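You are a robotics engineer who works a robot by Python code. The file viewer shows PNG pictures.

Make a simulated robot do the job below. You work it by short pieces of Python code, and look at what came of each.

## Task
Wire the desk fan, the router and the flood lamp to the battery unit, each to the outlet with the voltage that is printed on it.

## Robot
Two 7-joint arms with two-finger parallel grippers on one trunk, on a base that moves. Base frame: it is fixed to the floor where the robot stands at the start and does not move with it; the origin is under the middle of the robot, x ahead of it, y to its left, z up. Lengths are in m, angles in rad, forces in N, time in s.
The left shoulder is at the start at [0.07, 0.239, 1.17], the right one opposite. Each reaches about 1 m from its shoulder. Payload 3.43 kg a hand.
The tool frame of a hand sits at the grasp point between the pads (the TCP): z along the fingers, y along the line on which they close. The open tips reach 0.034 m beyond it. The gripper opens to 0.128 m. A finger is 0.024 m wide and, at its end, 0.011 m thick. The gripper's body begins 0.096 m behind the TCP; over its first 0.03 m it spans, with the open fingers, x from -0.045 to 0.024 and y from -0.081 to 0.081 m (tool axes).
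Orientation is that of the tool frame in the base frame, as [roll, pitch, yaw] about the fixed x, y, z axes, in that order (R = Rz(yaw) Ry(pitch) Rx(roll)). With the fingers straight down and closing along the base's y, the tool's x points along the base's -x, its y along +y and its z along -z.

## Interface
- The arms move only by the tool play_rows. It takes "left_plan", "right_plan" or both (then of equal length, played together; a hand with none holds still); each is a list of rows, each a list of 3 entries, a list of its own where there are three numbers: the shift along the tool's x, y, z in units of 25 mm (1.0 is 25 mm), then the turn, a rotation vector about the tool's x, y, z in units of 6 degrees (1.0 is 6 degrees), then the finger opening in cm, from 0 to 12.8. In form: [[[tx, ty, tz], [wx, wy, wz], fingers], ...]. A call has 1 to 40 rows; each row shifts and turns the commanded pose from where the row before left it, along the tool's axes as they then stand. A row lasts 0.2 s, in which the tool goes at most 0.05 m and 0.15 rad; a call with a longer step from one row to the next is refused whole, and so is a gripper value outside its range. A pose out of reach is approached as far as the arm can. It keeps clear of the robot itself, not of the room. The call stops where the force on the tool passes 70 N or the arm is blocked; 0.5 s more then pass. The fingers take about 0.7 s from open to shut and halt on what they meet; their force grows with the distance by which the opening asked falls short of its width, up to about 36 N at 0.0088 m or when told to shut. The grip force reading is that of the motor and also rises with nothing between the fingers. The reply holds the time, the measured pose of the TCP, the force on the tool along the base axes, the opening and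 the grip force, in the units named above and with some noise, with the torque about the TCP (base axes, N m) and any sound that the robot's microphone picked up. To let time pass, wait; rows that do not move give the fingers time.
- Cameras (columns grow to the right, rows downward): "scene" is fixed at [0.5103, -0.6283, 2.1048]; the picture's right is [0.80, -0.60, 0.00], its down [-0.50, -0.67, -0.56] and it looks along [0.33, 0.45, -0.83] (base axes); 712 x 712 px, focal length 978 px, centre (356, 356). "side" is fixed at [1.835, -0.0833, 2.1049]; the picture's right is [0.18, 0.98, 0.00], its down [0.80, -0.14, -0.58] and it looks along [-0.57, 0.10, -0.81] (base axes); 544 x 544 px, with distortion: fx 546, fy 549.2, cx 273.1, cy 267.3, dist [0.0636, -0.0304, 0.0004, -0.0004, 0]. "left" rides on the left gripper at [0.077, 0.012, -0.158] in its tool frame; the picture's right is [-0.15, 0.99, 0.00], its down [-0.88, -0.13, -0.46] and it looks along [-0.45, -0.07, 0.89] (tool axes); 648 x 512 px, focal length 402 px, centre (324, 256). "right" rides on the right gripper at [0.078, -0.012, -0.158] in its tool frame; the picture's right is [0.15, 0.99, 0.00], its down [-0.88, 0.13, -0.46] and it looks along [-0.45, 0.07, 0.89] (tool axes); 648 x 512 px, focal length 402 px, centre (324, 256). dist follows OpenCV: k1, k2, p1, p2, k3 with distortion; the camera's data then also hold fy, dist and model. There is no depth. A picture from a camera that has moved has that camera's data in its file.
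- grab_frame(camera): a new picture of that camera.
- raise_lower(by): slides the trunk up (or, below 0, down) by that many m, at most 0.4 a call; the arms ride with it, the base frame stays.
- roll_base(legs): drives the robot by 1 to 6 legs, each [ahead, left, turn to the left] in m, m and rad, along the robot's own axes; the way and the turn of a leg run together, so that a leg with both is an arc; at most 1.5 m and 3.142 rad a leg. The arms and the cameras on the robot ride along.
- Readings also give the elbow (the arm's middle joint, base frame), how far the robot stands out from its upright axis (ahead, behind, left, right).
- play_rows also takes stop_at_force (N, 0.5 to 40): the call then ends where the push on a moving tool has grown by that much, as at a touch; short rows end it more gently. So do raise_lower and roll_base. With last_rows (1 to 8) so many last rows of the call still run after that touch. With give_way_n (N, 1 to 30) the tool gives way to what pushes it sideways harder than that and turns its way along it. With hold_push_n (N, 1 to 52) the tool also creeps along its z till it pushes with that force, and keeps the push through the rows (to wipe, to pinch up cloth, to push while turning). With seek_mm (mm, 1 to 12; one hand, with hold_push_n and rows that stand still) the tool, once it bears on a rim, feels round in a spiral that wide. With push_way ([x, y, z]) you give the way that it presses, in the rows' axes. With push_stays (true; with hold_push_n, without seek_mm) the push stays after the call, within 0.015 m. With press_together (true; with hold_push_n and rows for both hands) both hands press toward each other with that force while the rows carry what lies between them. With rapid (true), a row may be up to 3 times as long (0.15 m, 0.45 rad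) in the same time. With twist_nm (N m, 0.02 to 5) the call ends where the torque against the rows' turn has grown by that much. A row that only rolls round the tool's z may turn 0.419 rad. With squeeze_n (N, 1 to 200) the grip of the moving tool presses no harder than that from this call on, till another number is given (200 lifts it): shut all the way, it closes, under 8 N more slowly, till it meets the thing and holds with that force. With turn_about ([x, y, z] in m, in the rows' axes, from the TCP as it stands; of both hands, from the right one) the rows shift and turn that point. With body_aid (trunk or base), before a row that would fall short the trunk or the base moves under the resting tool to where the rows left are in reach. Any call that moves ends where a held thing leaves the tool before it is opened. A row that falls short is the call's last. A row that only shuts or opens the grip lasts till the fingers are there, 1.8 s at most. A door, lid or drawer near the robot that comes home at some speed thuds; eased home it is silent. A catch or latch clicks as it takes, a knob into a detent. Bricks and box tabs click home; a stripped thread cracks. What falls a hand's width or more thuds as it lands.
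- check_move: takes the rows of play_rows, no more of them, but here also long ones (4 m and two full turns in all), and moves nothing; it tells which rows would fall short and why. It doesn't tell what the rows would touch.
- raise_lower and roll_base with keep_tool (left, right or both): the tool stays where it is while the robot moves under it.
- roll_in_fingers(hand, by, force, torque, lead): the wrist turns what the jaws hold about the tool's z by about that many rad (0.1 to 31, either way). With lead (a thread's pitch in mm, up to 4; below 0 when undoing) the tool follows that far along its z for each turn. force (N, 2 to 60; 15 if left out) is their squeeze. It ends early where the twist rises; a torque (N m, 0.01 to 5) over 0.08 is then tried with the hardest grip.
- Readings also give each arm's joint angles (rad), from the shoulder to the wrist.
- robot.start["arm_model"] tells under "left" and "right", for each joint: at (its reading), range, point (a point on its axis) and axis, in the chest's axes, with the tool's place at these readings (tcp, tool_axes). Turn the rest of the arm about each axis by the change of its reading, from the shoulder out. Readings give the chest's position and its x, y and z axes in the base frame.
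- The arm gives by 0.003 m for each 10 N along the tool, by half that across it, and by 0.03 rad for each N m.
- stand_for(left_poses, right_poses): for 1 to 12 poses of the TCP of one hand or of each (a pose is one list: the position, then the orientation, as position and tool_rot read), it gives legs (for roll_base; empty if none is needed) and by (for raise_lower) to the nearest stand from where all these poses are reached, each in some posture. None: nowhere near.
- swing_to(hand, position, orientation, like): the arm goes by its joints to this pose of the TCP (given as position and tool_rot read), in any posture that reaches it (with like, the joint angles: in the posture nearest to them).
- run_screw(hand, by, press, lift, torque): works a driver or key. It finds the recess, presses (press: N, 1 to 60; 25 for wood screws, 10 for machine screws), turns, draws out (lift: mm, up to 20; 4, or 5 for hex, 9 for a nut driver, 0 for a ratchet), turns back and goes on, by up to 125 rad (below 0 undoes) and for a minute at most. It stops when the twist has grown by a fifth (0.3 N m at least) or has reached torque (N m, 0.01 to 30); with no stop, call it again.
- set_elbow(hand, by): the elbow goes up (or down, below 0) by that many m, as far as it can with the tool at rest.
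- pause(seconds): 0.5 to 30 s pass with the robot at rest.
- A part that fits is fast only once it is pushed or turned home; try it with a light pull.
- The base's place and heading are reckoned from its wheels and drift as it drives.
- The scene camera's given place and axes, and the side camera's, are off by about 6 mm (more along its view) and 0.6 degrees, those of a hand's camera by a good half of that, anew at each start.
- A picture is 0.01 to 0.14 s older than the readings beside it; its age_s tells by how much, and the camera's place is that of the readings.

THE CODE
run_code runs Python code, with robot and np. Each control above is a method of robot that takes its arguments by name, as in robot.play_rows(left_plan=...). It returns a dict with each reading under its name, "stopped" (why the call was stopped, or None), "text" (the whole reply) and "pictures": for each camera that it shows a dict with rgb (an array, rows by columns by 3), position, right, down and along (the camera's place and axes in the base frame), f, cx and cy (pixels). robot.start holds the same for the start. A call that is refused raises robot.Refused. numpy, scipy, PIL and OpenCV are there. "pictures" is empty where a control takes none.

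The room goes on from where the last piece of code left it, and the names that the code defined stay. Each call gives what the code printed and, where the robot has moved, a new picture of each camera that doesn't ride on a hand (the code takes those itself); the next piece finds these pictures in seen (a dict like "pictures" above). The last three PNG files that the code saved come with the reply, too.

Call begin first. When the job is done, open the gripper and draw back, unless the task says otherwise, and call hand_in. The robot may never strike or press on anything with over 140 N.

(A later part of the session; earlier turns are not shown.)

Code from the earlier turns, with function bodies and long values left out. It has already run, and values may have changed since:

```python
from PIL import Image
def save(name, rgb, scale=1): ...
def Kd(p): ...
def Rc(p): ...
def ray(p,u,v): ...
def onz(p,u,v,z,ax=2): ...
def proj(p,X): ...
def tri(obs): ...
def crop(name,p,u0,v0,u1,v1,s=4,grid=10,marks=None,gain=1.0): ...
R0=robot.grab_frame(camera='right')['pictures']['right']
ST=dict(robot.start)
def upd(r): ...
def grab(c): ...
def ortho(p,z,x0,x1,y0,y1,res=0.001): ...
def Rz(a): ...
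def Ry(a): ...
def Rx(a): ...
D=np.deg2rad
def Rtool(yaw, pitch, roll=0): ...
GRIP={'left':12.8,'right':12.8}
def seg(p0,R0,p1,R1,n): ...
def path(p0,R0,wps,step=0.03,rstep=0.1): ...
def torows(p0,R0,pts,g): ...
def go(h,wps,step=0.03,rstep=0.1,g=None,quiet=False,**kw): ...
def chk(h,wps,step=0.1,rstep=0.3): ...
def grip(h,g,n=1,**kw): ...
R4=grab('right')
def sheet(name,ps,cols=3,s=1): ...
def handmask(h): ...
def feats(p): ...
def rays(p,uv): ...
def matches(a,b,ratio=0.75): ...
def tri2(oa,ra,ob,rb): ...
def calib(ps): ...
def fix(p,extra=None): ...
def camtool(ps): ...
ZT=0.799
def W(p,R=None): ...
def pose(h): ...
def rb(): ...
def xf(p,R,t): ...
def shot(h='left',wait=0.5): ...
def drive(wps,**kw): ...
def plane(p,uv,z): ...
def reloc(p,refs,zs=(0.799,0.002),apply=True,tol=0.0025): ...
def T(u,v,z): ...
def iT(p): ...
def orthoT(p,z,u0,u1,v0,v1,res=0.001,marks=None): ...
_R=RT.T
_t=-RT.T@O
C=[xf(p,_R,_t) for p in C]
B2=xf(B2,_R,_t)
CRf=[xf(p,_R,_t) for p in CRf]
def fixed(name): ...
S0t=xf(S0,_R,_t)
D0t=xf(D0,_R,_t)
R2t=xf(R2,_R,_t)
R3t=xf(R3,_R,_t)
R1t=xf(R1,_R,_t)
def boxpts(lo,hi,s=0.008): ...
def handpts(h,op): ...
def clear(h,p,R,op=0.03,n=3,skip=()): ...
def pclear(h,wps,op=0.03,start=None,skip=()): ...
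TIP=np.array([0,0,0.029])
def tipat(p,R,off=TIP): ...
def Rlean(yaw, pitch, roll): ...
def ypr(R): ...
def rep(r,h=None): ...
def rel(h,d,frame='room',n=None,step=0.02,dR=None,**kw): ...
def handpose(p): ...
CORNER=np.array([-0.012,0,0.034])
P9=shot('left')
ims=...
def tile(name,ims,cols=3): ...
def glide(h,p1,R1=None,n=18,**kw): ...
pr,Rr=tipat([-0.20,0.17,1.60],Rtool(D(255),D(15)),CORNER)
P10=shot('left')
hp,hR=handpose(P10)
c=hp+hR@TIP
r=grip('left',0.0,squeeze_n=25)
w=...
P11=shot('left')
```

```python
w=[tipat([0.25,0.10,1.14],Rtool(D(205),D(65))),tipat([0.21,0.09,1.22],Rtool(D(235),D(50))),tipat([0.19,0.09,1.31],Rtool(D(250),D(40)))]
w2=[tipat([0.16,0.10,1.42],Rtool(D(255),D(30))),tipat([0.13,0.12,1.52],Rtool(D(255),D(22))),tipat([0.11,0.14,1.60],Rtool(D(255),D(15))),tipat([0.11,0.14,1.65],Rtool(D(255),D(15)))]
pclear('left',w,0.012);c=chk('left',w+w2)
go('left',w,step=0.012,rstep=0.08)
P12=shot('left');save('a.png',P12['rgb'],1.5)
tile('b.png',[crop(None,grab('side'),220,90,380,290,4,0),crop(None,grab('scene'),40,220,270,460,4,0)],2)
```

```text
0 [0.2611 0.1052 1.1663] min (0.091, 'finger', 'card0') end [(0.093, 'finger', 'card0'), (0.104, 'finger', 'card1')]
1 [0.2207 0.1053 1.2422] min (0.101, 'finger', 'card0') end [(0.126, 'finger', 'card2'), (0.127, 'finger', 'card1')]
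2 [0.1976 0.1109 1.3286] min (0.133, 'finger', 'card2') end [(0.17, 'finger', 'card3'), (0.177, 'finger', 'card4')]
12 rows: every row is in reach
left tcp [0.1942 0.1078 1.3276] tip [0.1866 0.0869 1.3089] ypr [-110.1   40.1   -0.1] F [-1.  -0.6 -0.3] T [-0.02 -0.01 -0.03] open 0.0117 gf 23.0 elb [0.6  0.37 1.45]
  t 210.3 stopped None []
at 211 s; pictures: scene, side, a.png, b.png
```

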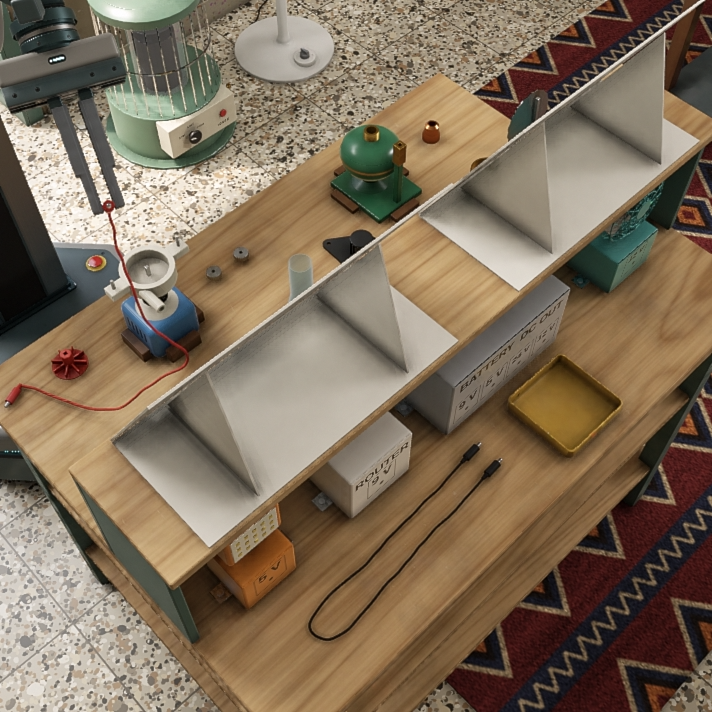

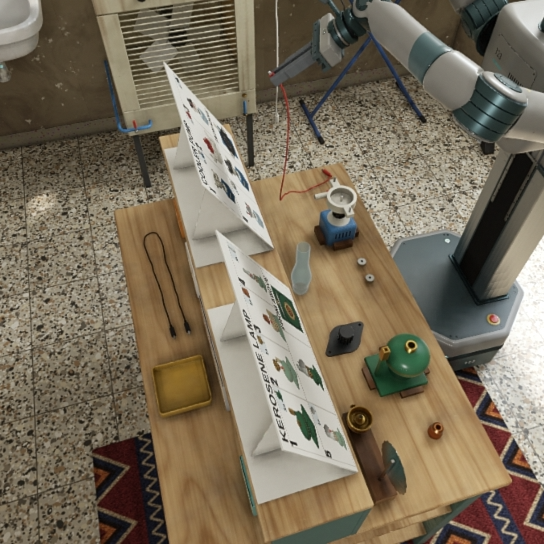

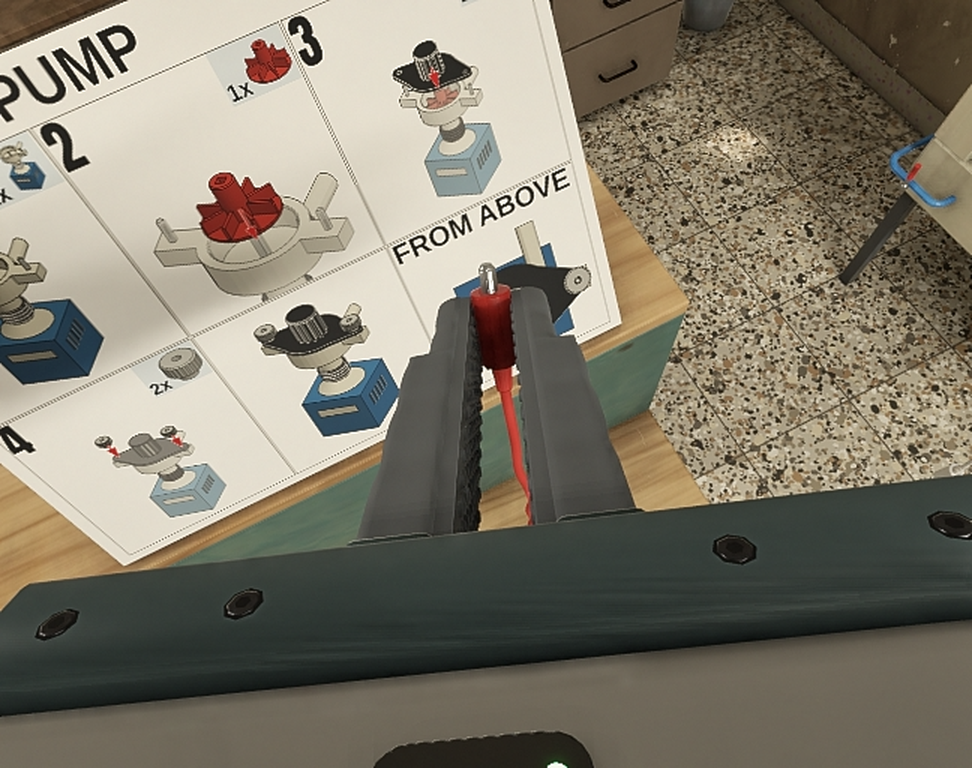

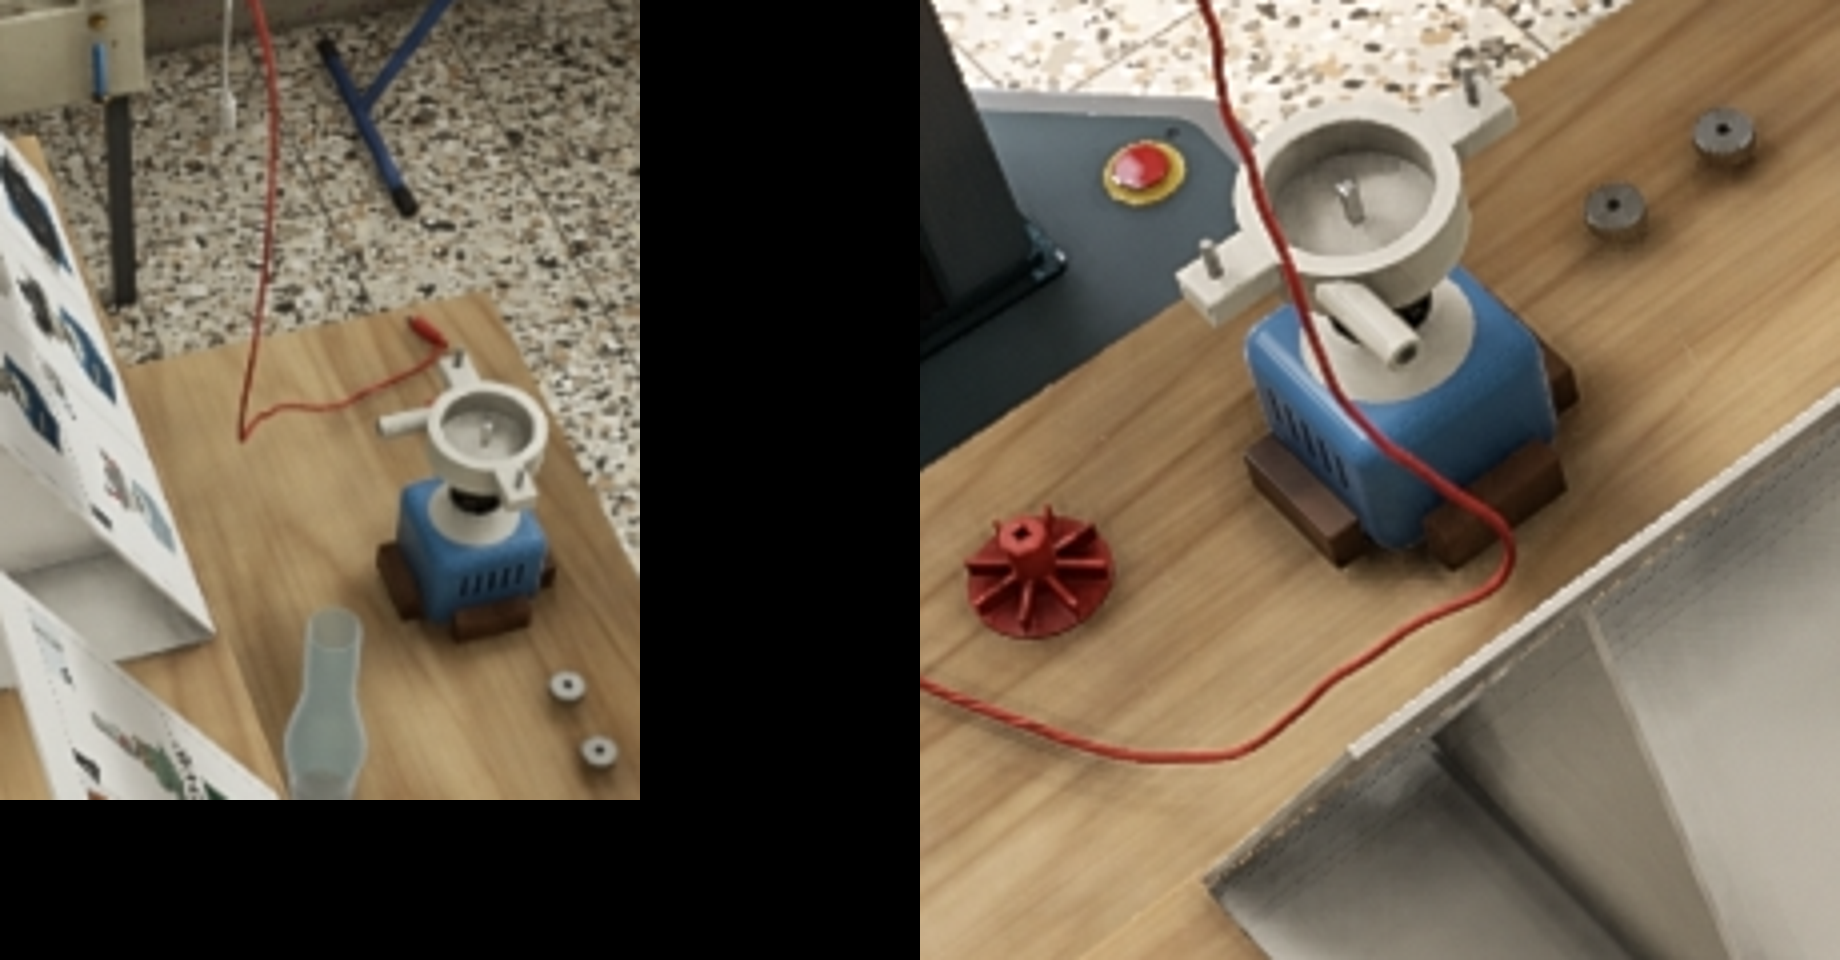

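```python
p,R=pose('right');glide('right',p+[-0.08,0.02,0],None,9)
w2=[tipat([0.13,0.11,1.38],Rtool(D(255),D(32))),tipat([0.08,0.13,1.48],Rtool(D(255),D(25))),tipat([0.06,0.15,1.55],Rtool(D(255),D(20)))]
c=chk('left',w2)
go('left',w2,step=0.009,rstep=0.08)
tile('b.png',[crop(None,grab('side'),220,90,380,290,4,0),crop(None,grab('scene'),0,260,230,500,4,0)],2)
```

```text
right tcp [-0.2719  0.2209  1.6195] tip [-0.2793  0.1939  1.6119] ypr [-105.3   15.1    0.2] F [-0.4 -0.  -0.2] T [-0.02 -0.02  0.02] open 0.012 gf 21.5 elb [-0.34  0.64  1.46]
  t 213.4 stopped None []
4 rows: every row is in reach
left tcp [0.0692 0.1777 1.5607] tip [0.0622 0.1514 1.5507] ypr [-104.9   20.2   -0.1] F [ 0.   0.2 -1. ] T [ 0.03 -0.02 -0.02] open 0.0117 gf 22.9 elb [0.47 0.44 1.55]
  t 221.6 stopped None []
at 223 s; pictures: scene, side, b.png
```

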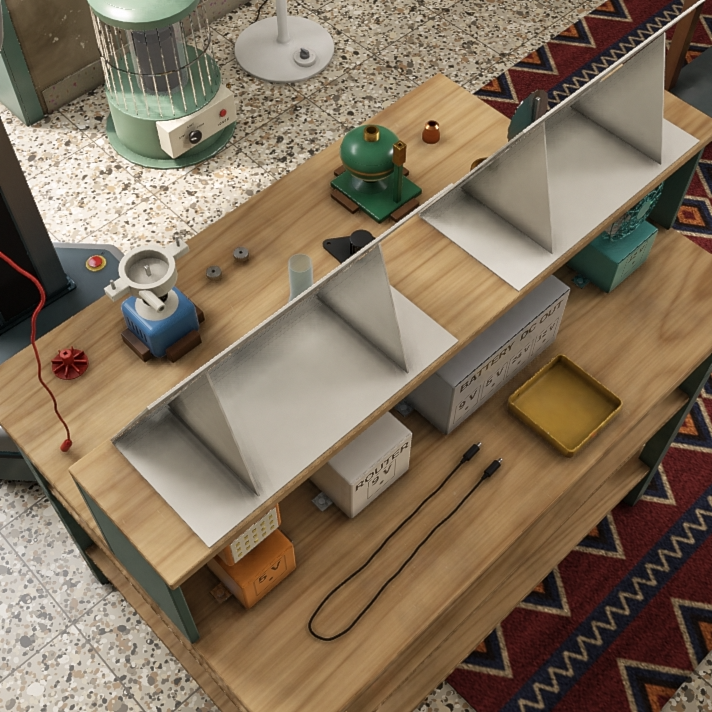

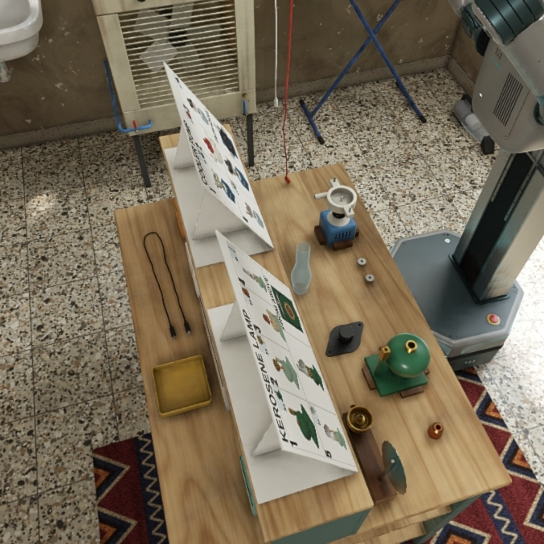

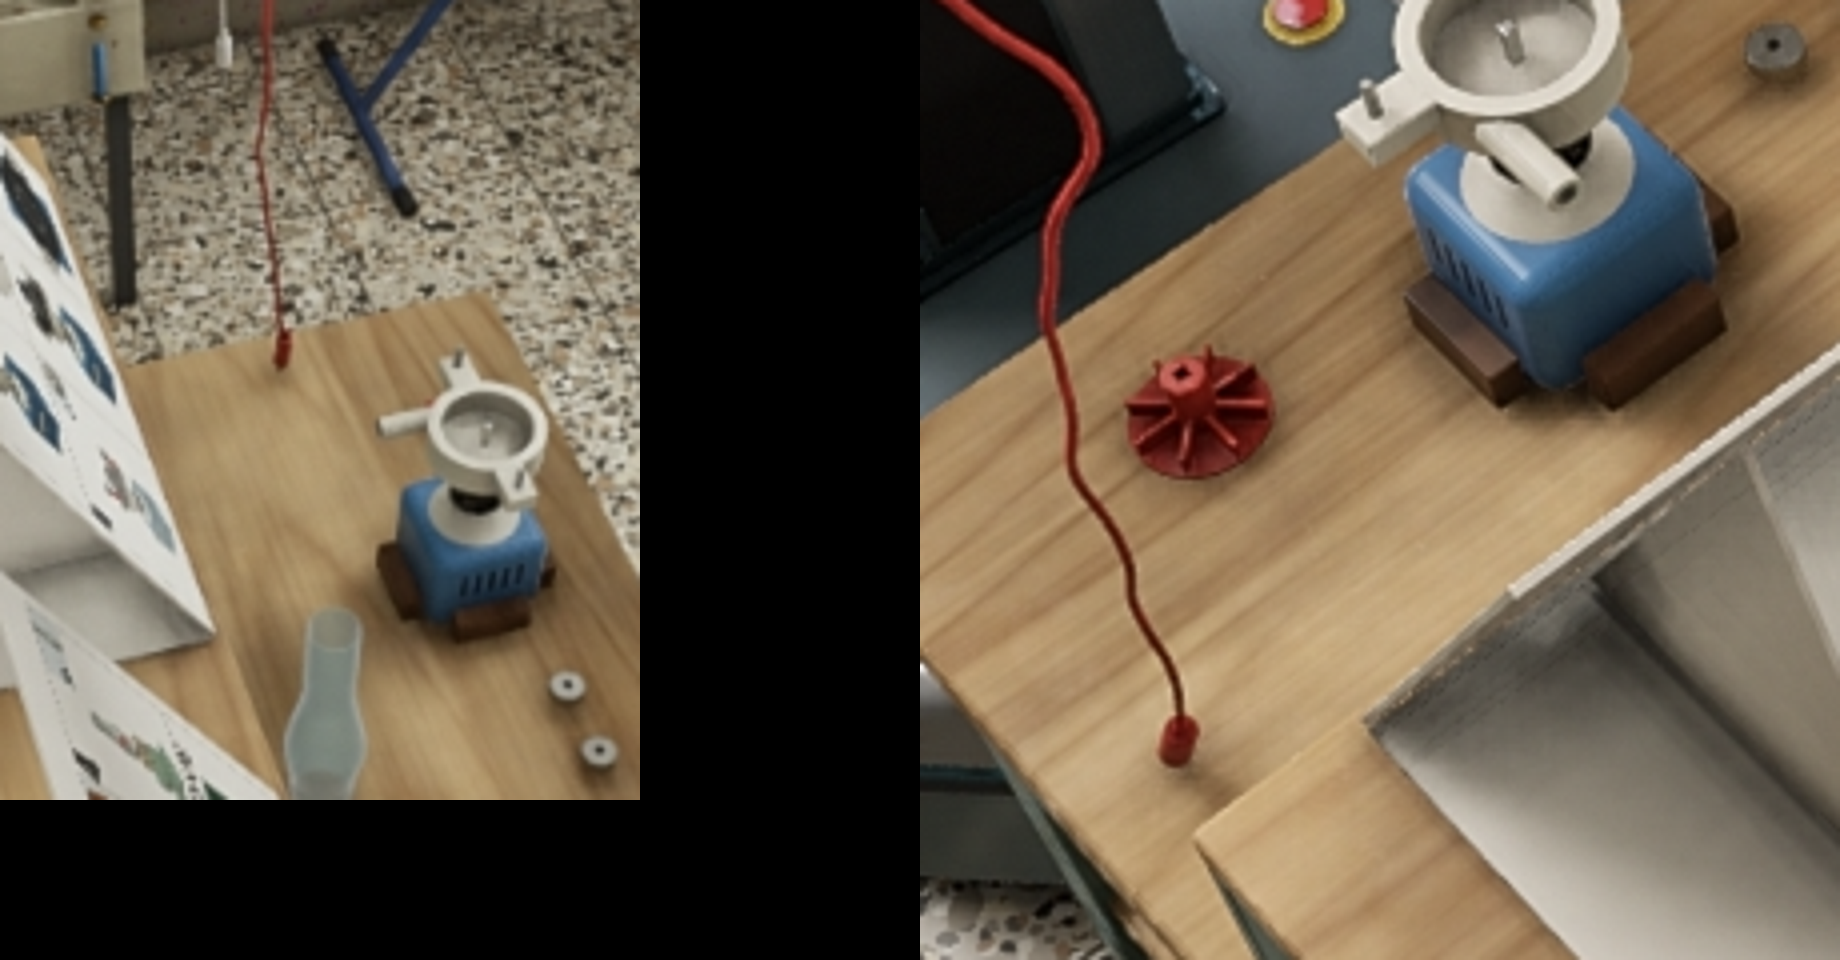

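```python
p,R=pose('left');glide('left',p+[0,0.0,0.10],None,14)
print('cooler front at picture top',onz(D0t,100,0,-0.87,0),onz(D0t,255,0,-0.87,0),'handle',onz(D0t,135,128,-0.85,0))
print('cooler legs',onz(D0t,148,186,0),onz(D0t,253,165,0),'rack',onz(D0t,322,141,0),onz(D0t,423,121,0),'basin',onz(D0t,40,30,0.85),'wall',onz(D0t,20,146,0))
s=1/1.5
print('cab1 floor',onz(R3t,520*s,87*s,0),onz(R3t,685*s,198*s,0),onz(R3t,825*s,288*s,0),'bin',onz(R3t,915*s,290*s,0),'table leg',onz(R3t,338*s,372*s,0),onz(R3t,335*s,387*s,0))
print('cab1 top corner',onz(R1t,510*s,321*s,0.8),'cab2',onz(R1t,229*s,111*s,0.82),onz(R1t,525*s,268*s,0.82),'wall',onz(R1t,603*s,180*s,0.82))
R4t=xf(R4,_R,_t)
print('base outline',[ (onz(R4,u*s,v*s,0.12)[:2]).round(3) for u,v in [(457,177),(556,167),(640,245),(388,283)]],onz(D0t,348,163,0.25) )
print(ST['left_joint angles'],ST['right_joint angles'],ST['trunk travel left (down, up)'],ST['stands out'])
```

```text
left tcp [0.0702 0.1772 1.661 ] tip [0.0632 0.1509 1.651 ] ypr [-104.9   20.2   -0.1] F [0.7 0.2 0.2] T [0.   0.01 0.01] open 0.0117 gf 22.7 elb [0.43 0.47 1.58]
  t 227.3 stopped None []
cooler front at picture top [-0.87   -0.2719  0.9919] [-0.87    0.3299  0.9003] handle [-0.85   -0.2681  0.4068]
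cooler legs [-0.8817 -0.2799  0.    ] [-0.8722  0.293   0.    ] rack [-0.9415  0.7183  0.    ] [-0.926   1.3344  0.    ] basin [-0.9831 -0.5304  0.85  ] wall [-1.3828 -0.9024  0.    ]
cab1 floor [-0.011  -1.1745  0.    ] [-0.4864 -1.1619  0.    ] [-0.9035 -1.1596  0.    ] bin [-1.1065 -1.2757  0.    ] table leg [ 0.018  -0.3751  0.    ] [ 0.0063 -0.3408  0.    ]
cab1 top corner [-0.0032 -1.0934  0.8   ] cab2 [ 0.6606 -1.201   0.82  ] [ 0.0285 -1.1878  0.82  ] wall [ 0.0343 -1.4952  0.82  ]
base outline [array([ 0.278, -0.16 ]), array([ 0.129, -0.304]), array([-0.132, -0.294]), array([0.257, 0.141])] [-0.4979  0.6711  0.25  ]
[2.443, -0.066, -1.456, 1.023, -1.826, 1.323, 0.997] [2.623, 1.047, -1.766, 1.613, 1.23, -1.307, -2.424] [-0.729, 0.211] [0.681, 0.3, 0.299, 0.687]
at 228 s; pictures: scene, side
```

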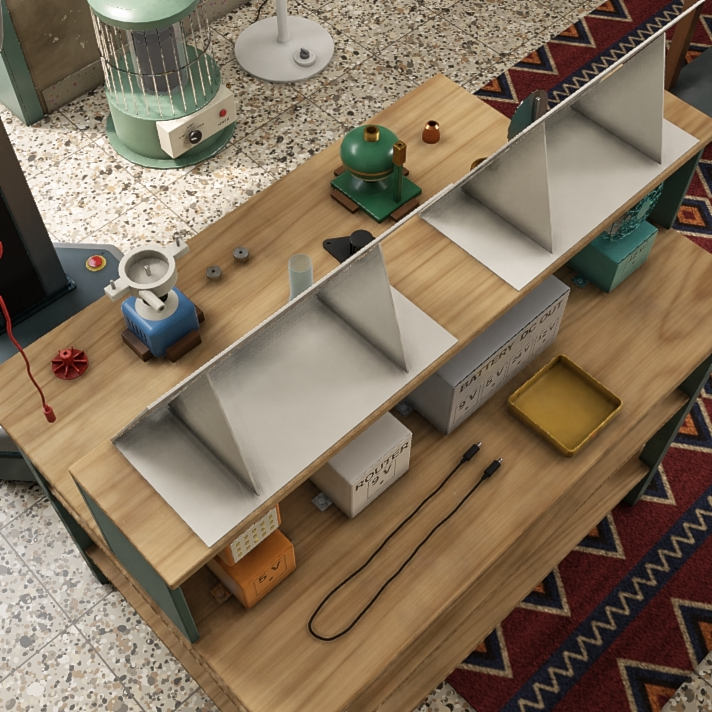

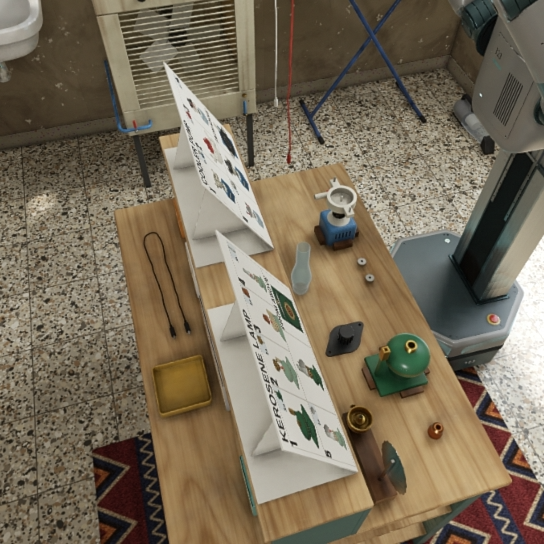

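```python
def glide2(L,Rr,n=18,**kw):
    pl={}
    for h,t in(('left',L),('right',Rr)):
        if t is None: continue
        p0,R0=pose(h); pl[h+'_plan']=torows(p0,R0,seg(p0,R0,np.array(t[0],float),R0 if t[1] is None else t[1],n),GRIP[h])
    c=robot.check_move(**pl)
    if 'every row' not in c['text']: print('NOT MOVED',c['text']); return None
    r=upd(robot.play_rows(**pl,**kw));rep(r);print(r['left_joint angles'],r['right_joint angles'],r['stands out']);return r
r=upd(robot.raise_lower(by=0.07));
r=upd(robot.raise_lower(by=0.10,keep_tool='both'));rep(r);print(r['chest position'])
o,_,a=rb()
r=drive([(-0.11,o[1],None)],keep_tool='both')
L=tipat(W([0.46,0.17,1.73]),rb()[1]@Rtool(D(0),D(0)));Rr=tipat(W([0.46,-0.17,1.73]),rb()[1]@Rtool(D(0),D(0)))
print(L[0],Rr[0])
r=glide2(L,Rr,18)
```

```text
left tcp [0.0691 0.1786 1.7297] tip [0.0621 0.1523 1.7197] ypr [-104.9   20.2   -0.1] F [-0.8 -0.7  0.3] T [-0.01 -0.01 -0.01] open 0.0117 gf 23.0 elb [0.47 0.44 1.72]
right tcp [-0.2725  0.2228  1.6873] tip [-0.2797  0.1957  1.6797] ypr [-105.    15.2    0.2] F [ 0.4 -0.8 -0.5] T [-0.01  0.01 -0.03] open 0.012 gf 21.1 elb [-0.37  0.66  1.57]
  t 233.1 stopped None []
[0.7089, 0.8667, 1.4203]
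[[0.013, -0.375, 0.0]] -> room [-0.1091  0.8171  0.    ] -1.6060515392422947 [0.671, 0.299, 0.602, 0.485]
left tcp [0.0743 0.1757 1.7276] tip [0.0673 0.1494 1.7176] ypr [-104.8   20.2    0. ] F [0.  0.1 0.4] T [ 0.01 -0.01 -0.01] open 0.0117 gf 23.0 elb [0.41 0.5  1.65]
right tcp [-0.2684  0.2181  1.6858] tip [-0.2758  0.1911  1.6782] ypr [-105.2   15.1    0.3] F [-0.3  0.3  0.2] T [ 0.01 -0.01  0.  ] open 0.012 gf 21.6 elb [-0.54  0.54  1.74]
  t 241.2 stopped None []
[0.0456 0.3804 1.73  ] [-0.2942  0.3923  1.73  ]
left tcp [0.0439 0.3837 1.7316] tip [0.0427 0.3547 1.7317] ypr [-92.4  -0.2   0. ] F [0.2 1.  0. ] T [-0.02 -0.01  0.02] open 0.0117 gf 23.1 elb [0.39 0.58 1.72]
right tcp [-0.2945  0.3971  1.7323] tip [-0.2957  0.3682  1.7323] ypr [-92.3   0.    0.2] F [-0.3  0.9 -1.2] T [ 0.02  0.01 -0.01] open 0.012 gf 21.1 elb [-0.62  0.63  1.73]
  t 246.6 stopped None []
[2.665, 0.742, -1.422, 2.421, -1.941, 1.705, 1.627] [2.717, 0.752, -1.482, 2.421, 1.213, -1.667, -1.508] [0.459, 0.299, 0.578, 0.58]
at 247 s; pictures: scene, side
```

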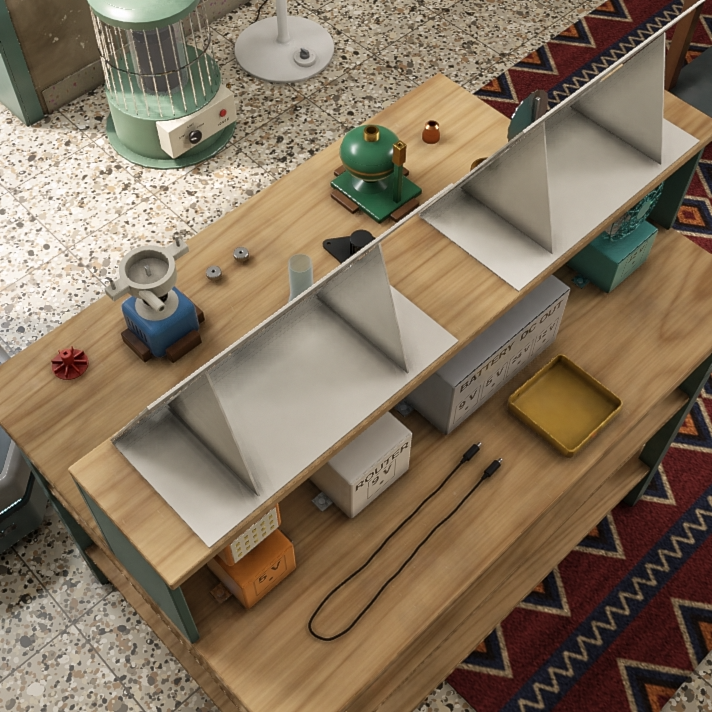

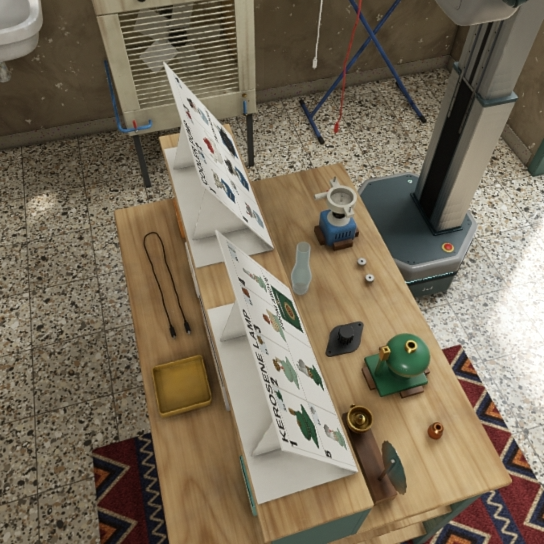

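```python
r=drive([(-0.43,0.81,None)])
r=drive([(-0.44,0.10,None)])
E1=shot('left');E2=shot('right');sheet('a.png',[E1,E2],2,1.4)
```

```text
[[0.018, -0.321, 0.0]] -> room [-0.4433  0.8066  0.    ] -1.6060515392422947 [0.459, 0.299, 0.576, 0.583]
left tcp [-0.2973  0.3752  1.7334] tip [-0.2986  0.3462  1.7334] ypr [-92.6  -0.1  -0.1] F [ 0.2  0.1 -0.5] T [0.02 0.01 0.04] open 0.0117 gf 22.9 elb [0.05 0.56 1.72]
right tcp [-0.6356  0.3896  1.7335] tip [-0.6368  0.3606  1.7334] ypr [-92.3   0.1  -0.2] F [-0.2 -1.   0. ] T [ 0.03 -0.    0.04] open 0.012 gf 21.3 elb [-0.97  0.62  1.73]
  t 251.7 stopped None []
[[0.706, 0.028, 0.0]] -> room [-0.4382  0.0912  0.    ] -1.6020515392422947 [0.456, 0.299, 0.578, 0.581]
left tcp [-0.2821 -0.3358  1.7348] tip [-0.2831 -0.3648  1.7349] ypr [-92.1  -0.3   0. ] F [ 0.2 -0.1 -1. ] T [ 0.04 -0.04  0.01] open 0.0117 gf 22.5 elb [ 0.06 -0.14  1.72]
right tcp [-0.6225 -0.3213  1.7335] tip [-0.6235 -0.3503  1.7335] ypr [-91.9  -0.   -0. ] F [-0.3  0.3 -0.2] T [ 0.03 -0.   -0.02] open 0.012 gf 21.3 elb [-0.95 -0.1   1.72]
  t 256.6 stopped None []
at 259 s; pictures: scene, side, a.png
```

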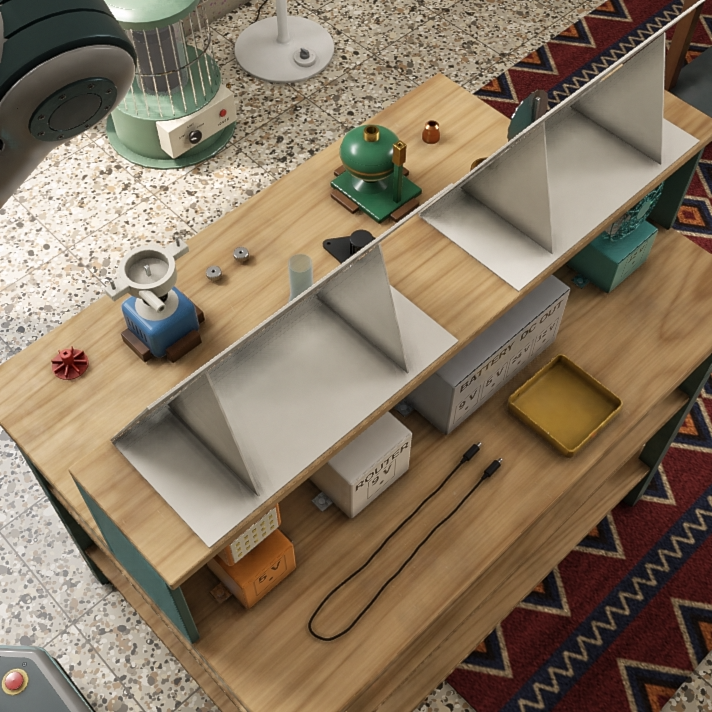

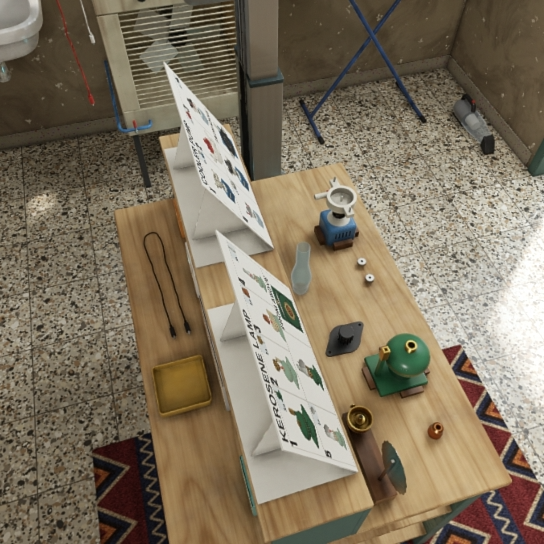

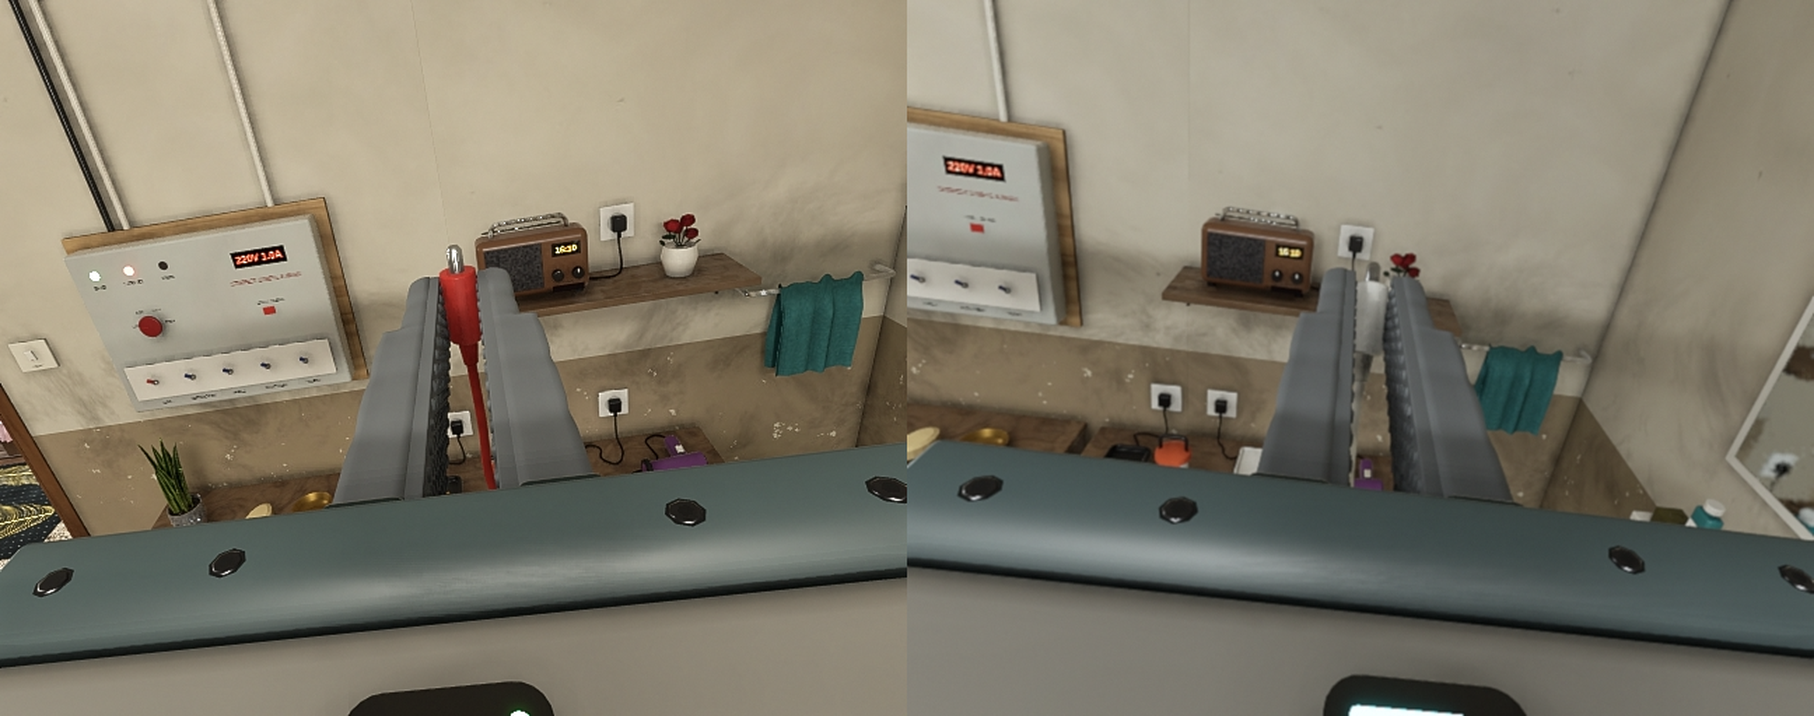

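```python
upd(robot.pause(seconds=8))
r=drive([(-0.46,-0.60,None)],stop_at_force=15)
upd(robot.pause(seconds=4))
tile('a.png',[crop(None,grab('side'),0,0,200,200,4,0)],1)
```

```text
[[0.692, -0.0, 0.0]] -> room [-0.4578 -0.6284  0.    ] -1.6250515392422948 [0.46, 0.299, 0.578, 0.581]
left tcp [-0.3162 -1.0611  1.733 ] tip [-0.318  -1.0901  1.733 ] ypr [-93.5  -0.    0. ] F [-1.1 -0.3 -0.9] T [ 0.01  0.01 -0.04] open 0.0117 gf 22.9 elb [ 0.03 -0.88  1.72]
right tcp [-0.6563 -1.0424  1.7333] tip [-0.6578 -1.0714  1.7333] ypr [-93.   0.  -0.] F [ 0.2 -0.1 -0.2] T [ 0.01  0.03 -0.01] open 0.012 gf 21.5 elb [-0.98 -0.81  1.72]
  t 285.7 stopped None []
at 290 s; pictures: scene, side, a.png
```

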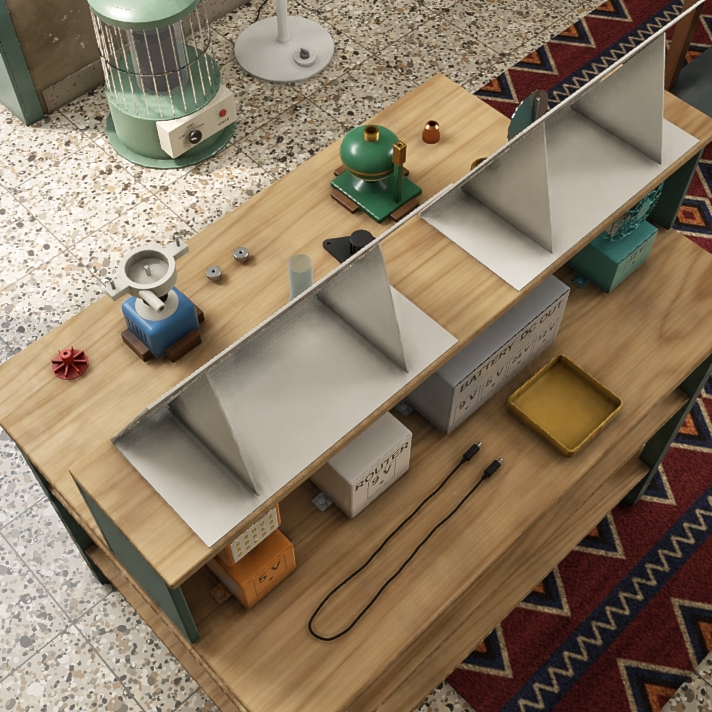

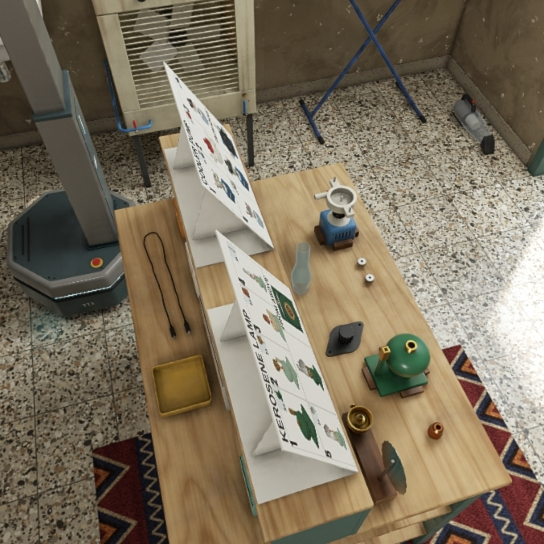

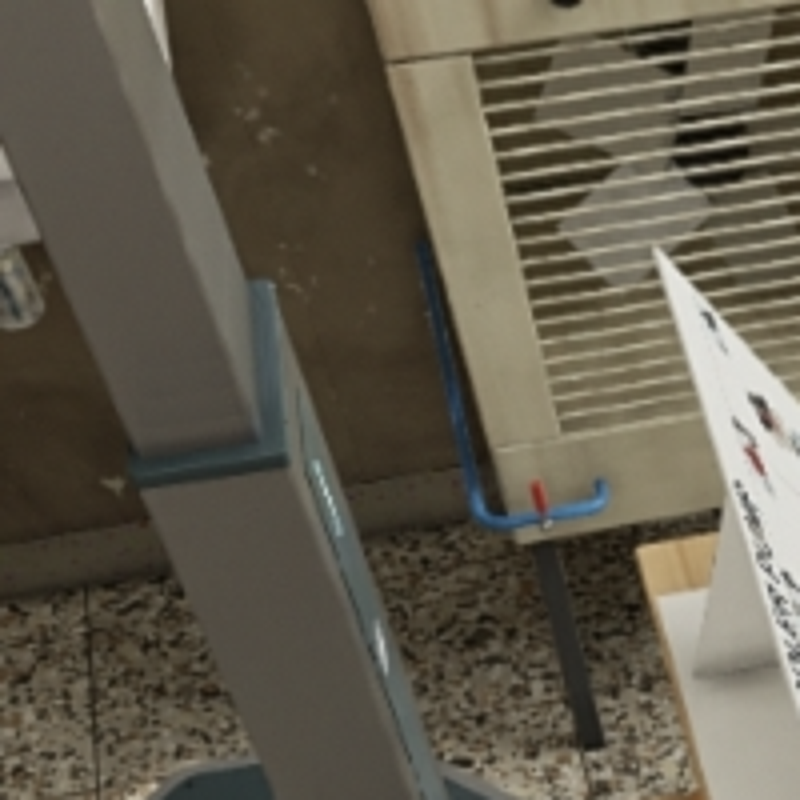

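```python
o,_,a=rb()
r=drive([(o[0],o[1],D(-5))],stop_at_force=15)
L=tipat(W([0.46,0.17,1.70]),rb()[1]@Rtool(D(0),D(35)))
r=glide2(L,None,18)
E3=shot('left');save('a.png',E3['rgb'],1.5)
REFS=[S0t,D0t]
for q in (R2t,R3t,R1t): q['hand']='right'
Rf=[fix(q) for q in (R1t,R2t,R3t)]
_=reloc(E3,Rf,zs=(0.002,),apply=False,tol=0.008)
```

```text
[[0.0, 0.0, 1.538]] -> room [-0.467  -0.6282  0.    ] -0.11205153924229477 [0.459, 0.299, 0.578, 0.581]
left tcp [-0.0197 -0.512   1.7328] tip [ 0.0091 -0.5155  1.7329] ypr [-7.1 -0.1  0.1] F [-0.3  0.8  0.7] T [0.02 0.03 0.  ] open 0.0117 gf 23.0 elb [-0.18 -0.15  1.72]
right tcp [-0.0617 -0.8486  1.7336] tip [-0.0329 -0.8521  1.7336] ypr [-6.8  0.  -0. ] F [ 0.1  0.7 -1. ] T [ 0.02 -0.03  0.  ] open 0.012 gf 22.0 elb [-0.32 -1.16  1.72]
  t 302.6 stopped None []
left tcp [-0.015  -0.5088  1.7161] tip [ 0.0087 -0.5115  1.6995] ypr [-6.5 34.8 -0.1] F [-0.3 -0.5 -0.3] T [ 0.02 -0.04  0.05] open 0.0117 gf 22.8 elb [-0.17 -0.17  1.73]
right tcp [-0.0617 -0.8489  1.7336] tip [-0.0329 -0.8524  1.7335] ypr [-6.8  0.2 -0.1] F [-0.   0.5 -0.2] T [ 0.02 -0.01  0.04] open 0.012 gf 21.1 elb [-0.32 -1.16  1.72]
  t 307.8 stopped None []
[2.644, 0.688, -1.388, 2.025, -1.384, 1.763, 1.365] [2.719, 0.754, -1.48, 2.419, 1.216, -1.665, -1.506] [0.465, 0.299, 0.56, 0.581]
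inliers 161 of 189 turn 0.0557 shift at [ 0.7731 -1.0737] = [0.0343 0.0714] spread [0.3564 0.1518]
at 309 s; pictures: scene, side, a.png
```

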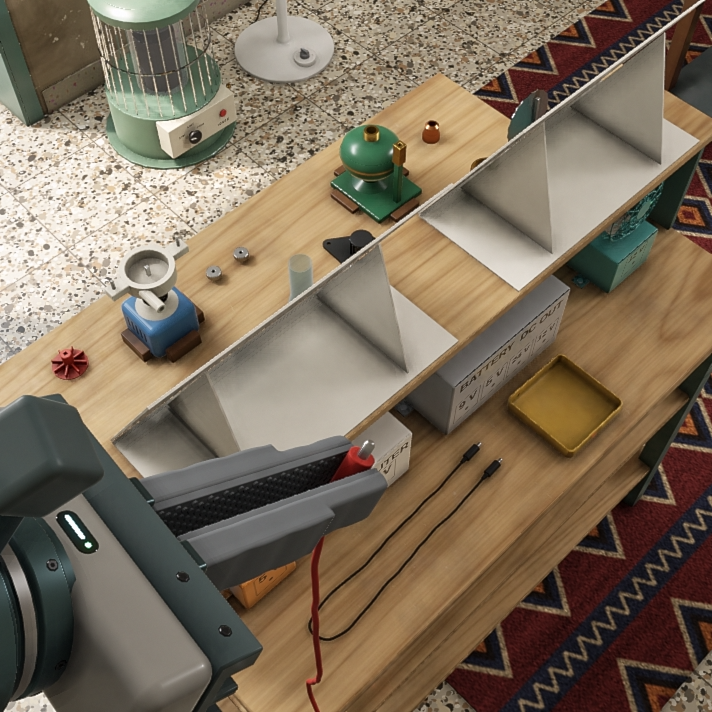

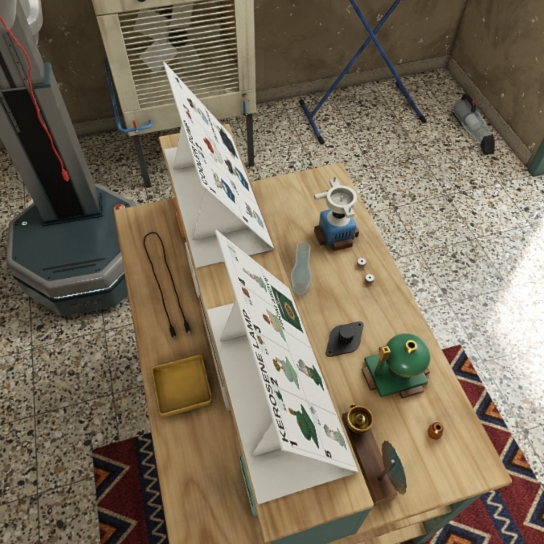

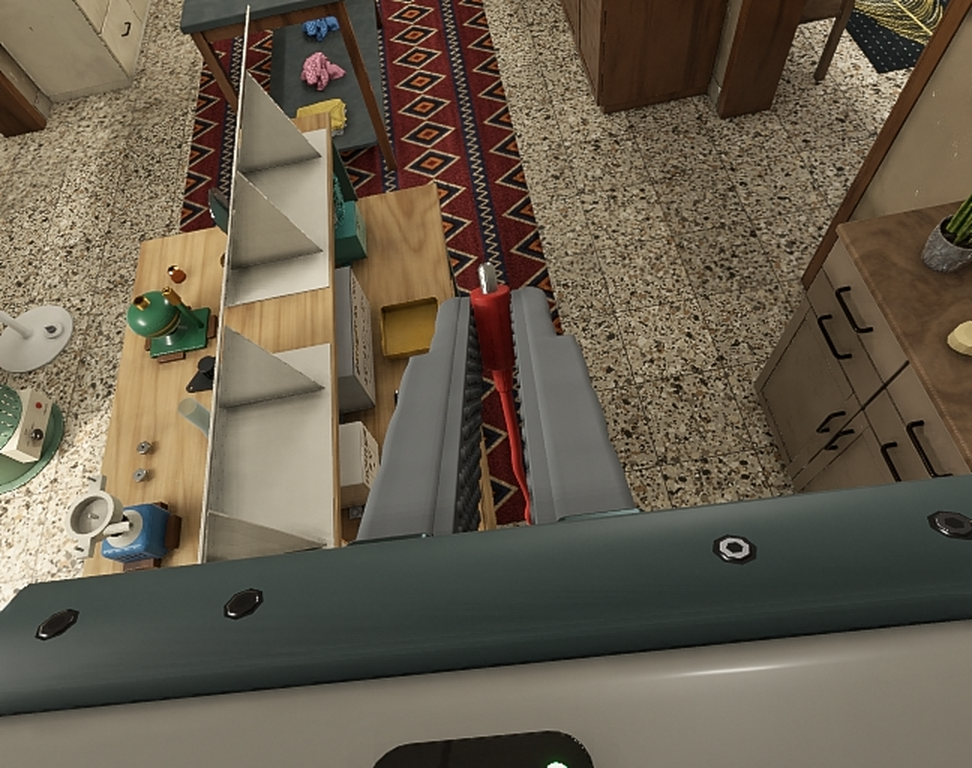

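```python
E3=reloc(E3,Rf,zs=(0.002,),apply=True,tol=0.008)
s=1/1.5
print('nuts',onz(E3,141*s,474*s,0.812),onz(E3,145*s,446*s,0.812),'far corners',onz(E3,436*s,181*s,ZT),onz(E3,141*s,241*s,ZT),'cab2',onz(E3,837*s,222*s,0.82),onz(E3,752*s,390*s,0))
print(rb()[0],rb()[2])
r=drive([(-0.44,-0.745,D(88))],stop_at_force=15)
E4=shot('left');save('a.png',E4['rgb'],1.5)
R0['hand']='right';R4t['hand']='right';R0t=fix(xf(R0,_R,_t));R4f=fix(R4t)
_=reloc(E4,[R0t,R4f,B2]+CRf+C,zs=(0.002,),apply=False,tol=0.006)
```

```text
inliers 161 of 189 turn 0.0557 shift at [ 0.7731 -1.0737] = [0.0343 0.0714] spread [0.3564 0.1518]
nuts [0.4199 0.2775 0.812 ] [0.481  0.2776 0.812 ] far corners [ 1.08   -0.3891  0.799 ] [1.0764 0.3792 0.799 ] cab2 [ 0.7043 -1.2185  0.82  ] [ 0.7191 -1.26    0.    ]
[-0.4556 -0.6265  0.    ] -0.05637351092127318
[[0.022, -0.117, 0.0], [0.0, 0.0, 1.592]] -> room [-0.4364 -0.7452  0.    ] 1.499626489078727 [0.465, 0.299, 0.561, 0.581]
left tcp [-0.5771 -0.3068  1.7143] tip [-0.5755 -0.283   1.6978] ypr [86.1 34.8 -0. ] F [-0.  -0.1 -0.6] T [-0.02  0.01 -0.02] open 0.0117 gf 23.0 elb [-0.9  -0.48  1.73]
right tcp [-0.2347 -0.3359  1.7336] tip [-0.2327 -0.3069  1.7336] ypr [86.   0.1 -0. ] F [-0.9 -0.1 -1.2] T [-0.01  0.    0.01] open 0.012 gf 21.3 elb [ 0.09 -0.58  1.73]
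  t 324.8 stopped None []
inliers 295 of 360 turn 0.0375 shift at [0.058  0.7656] = [-0.05    0.0253] spread [0.4221 0.3828]
at 326 s; pictures: scene, side, a.png
```

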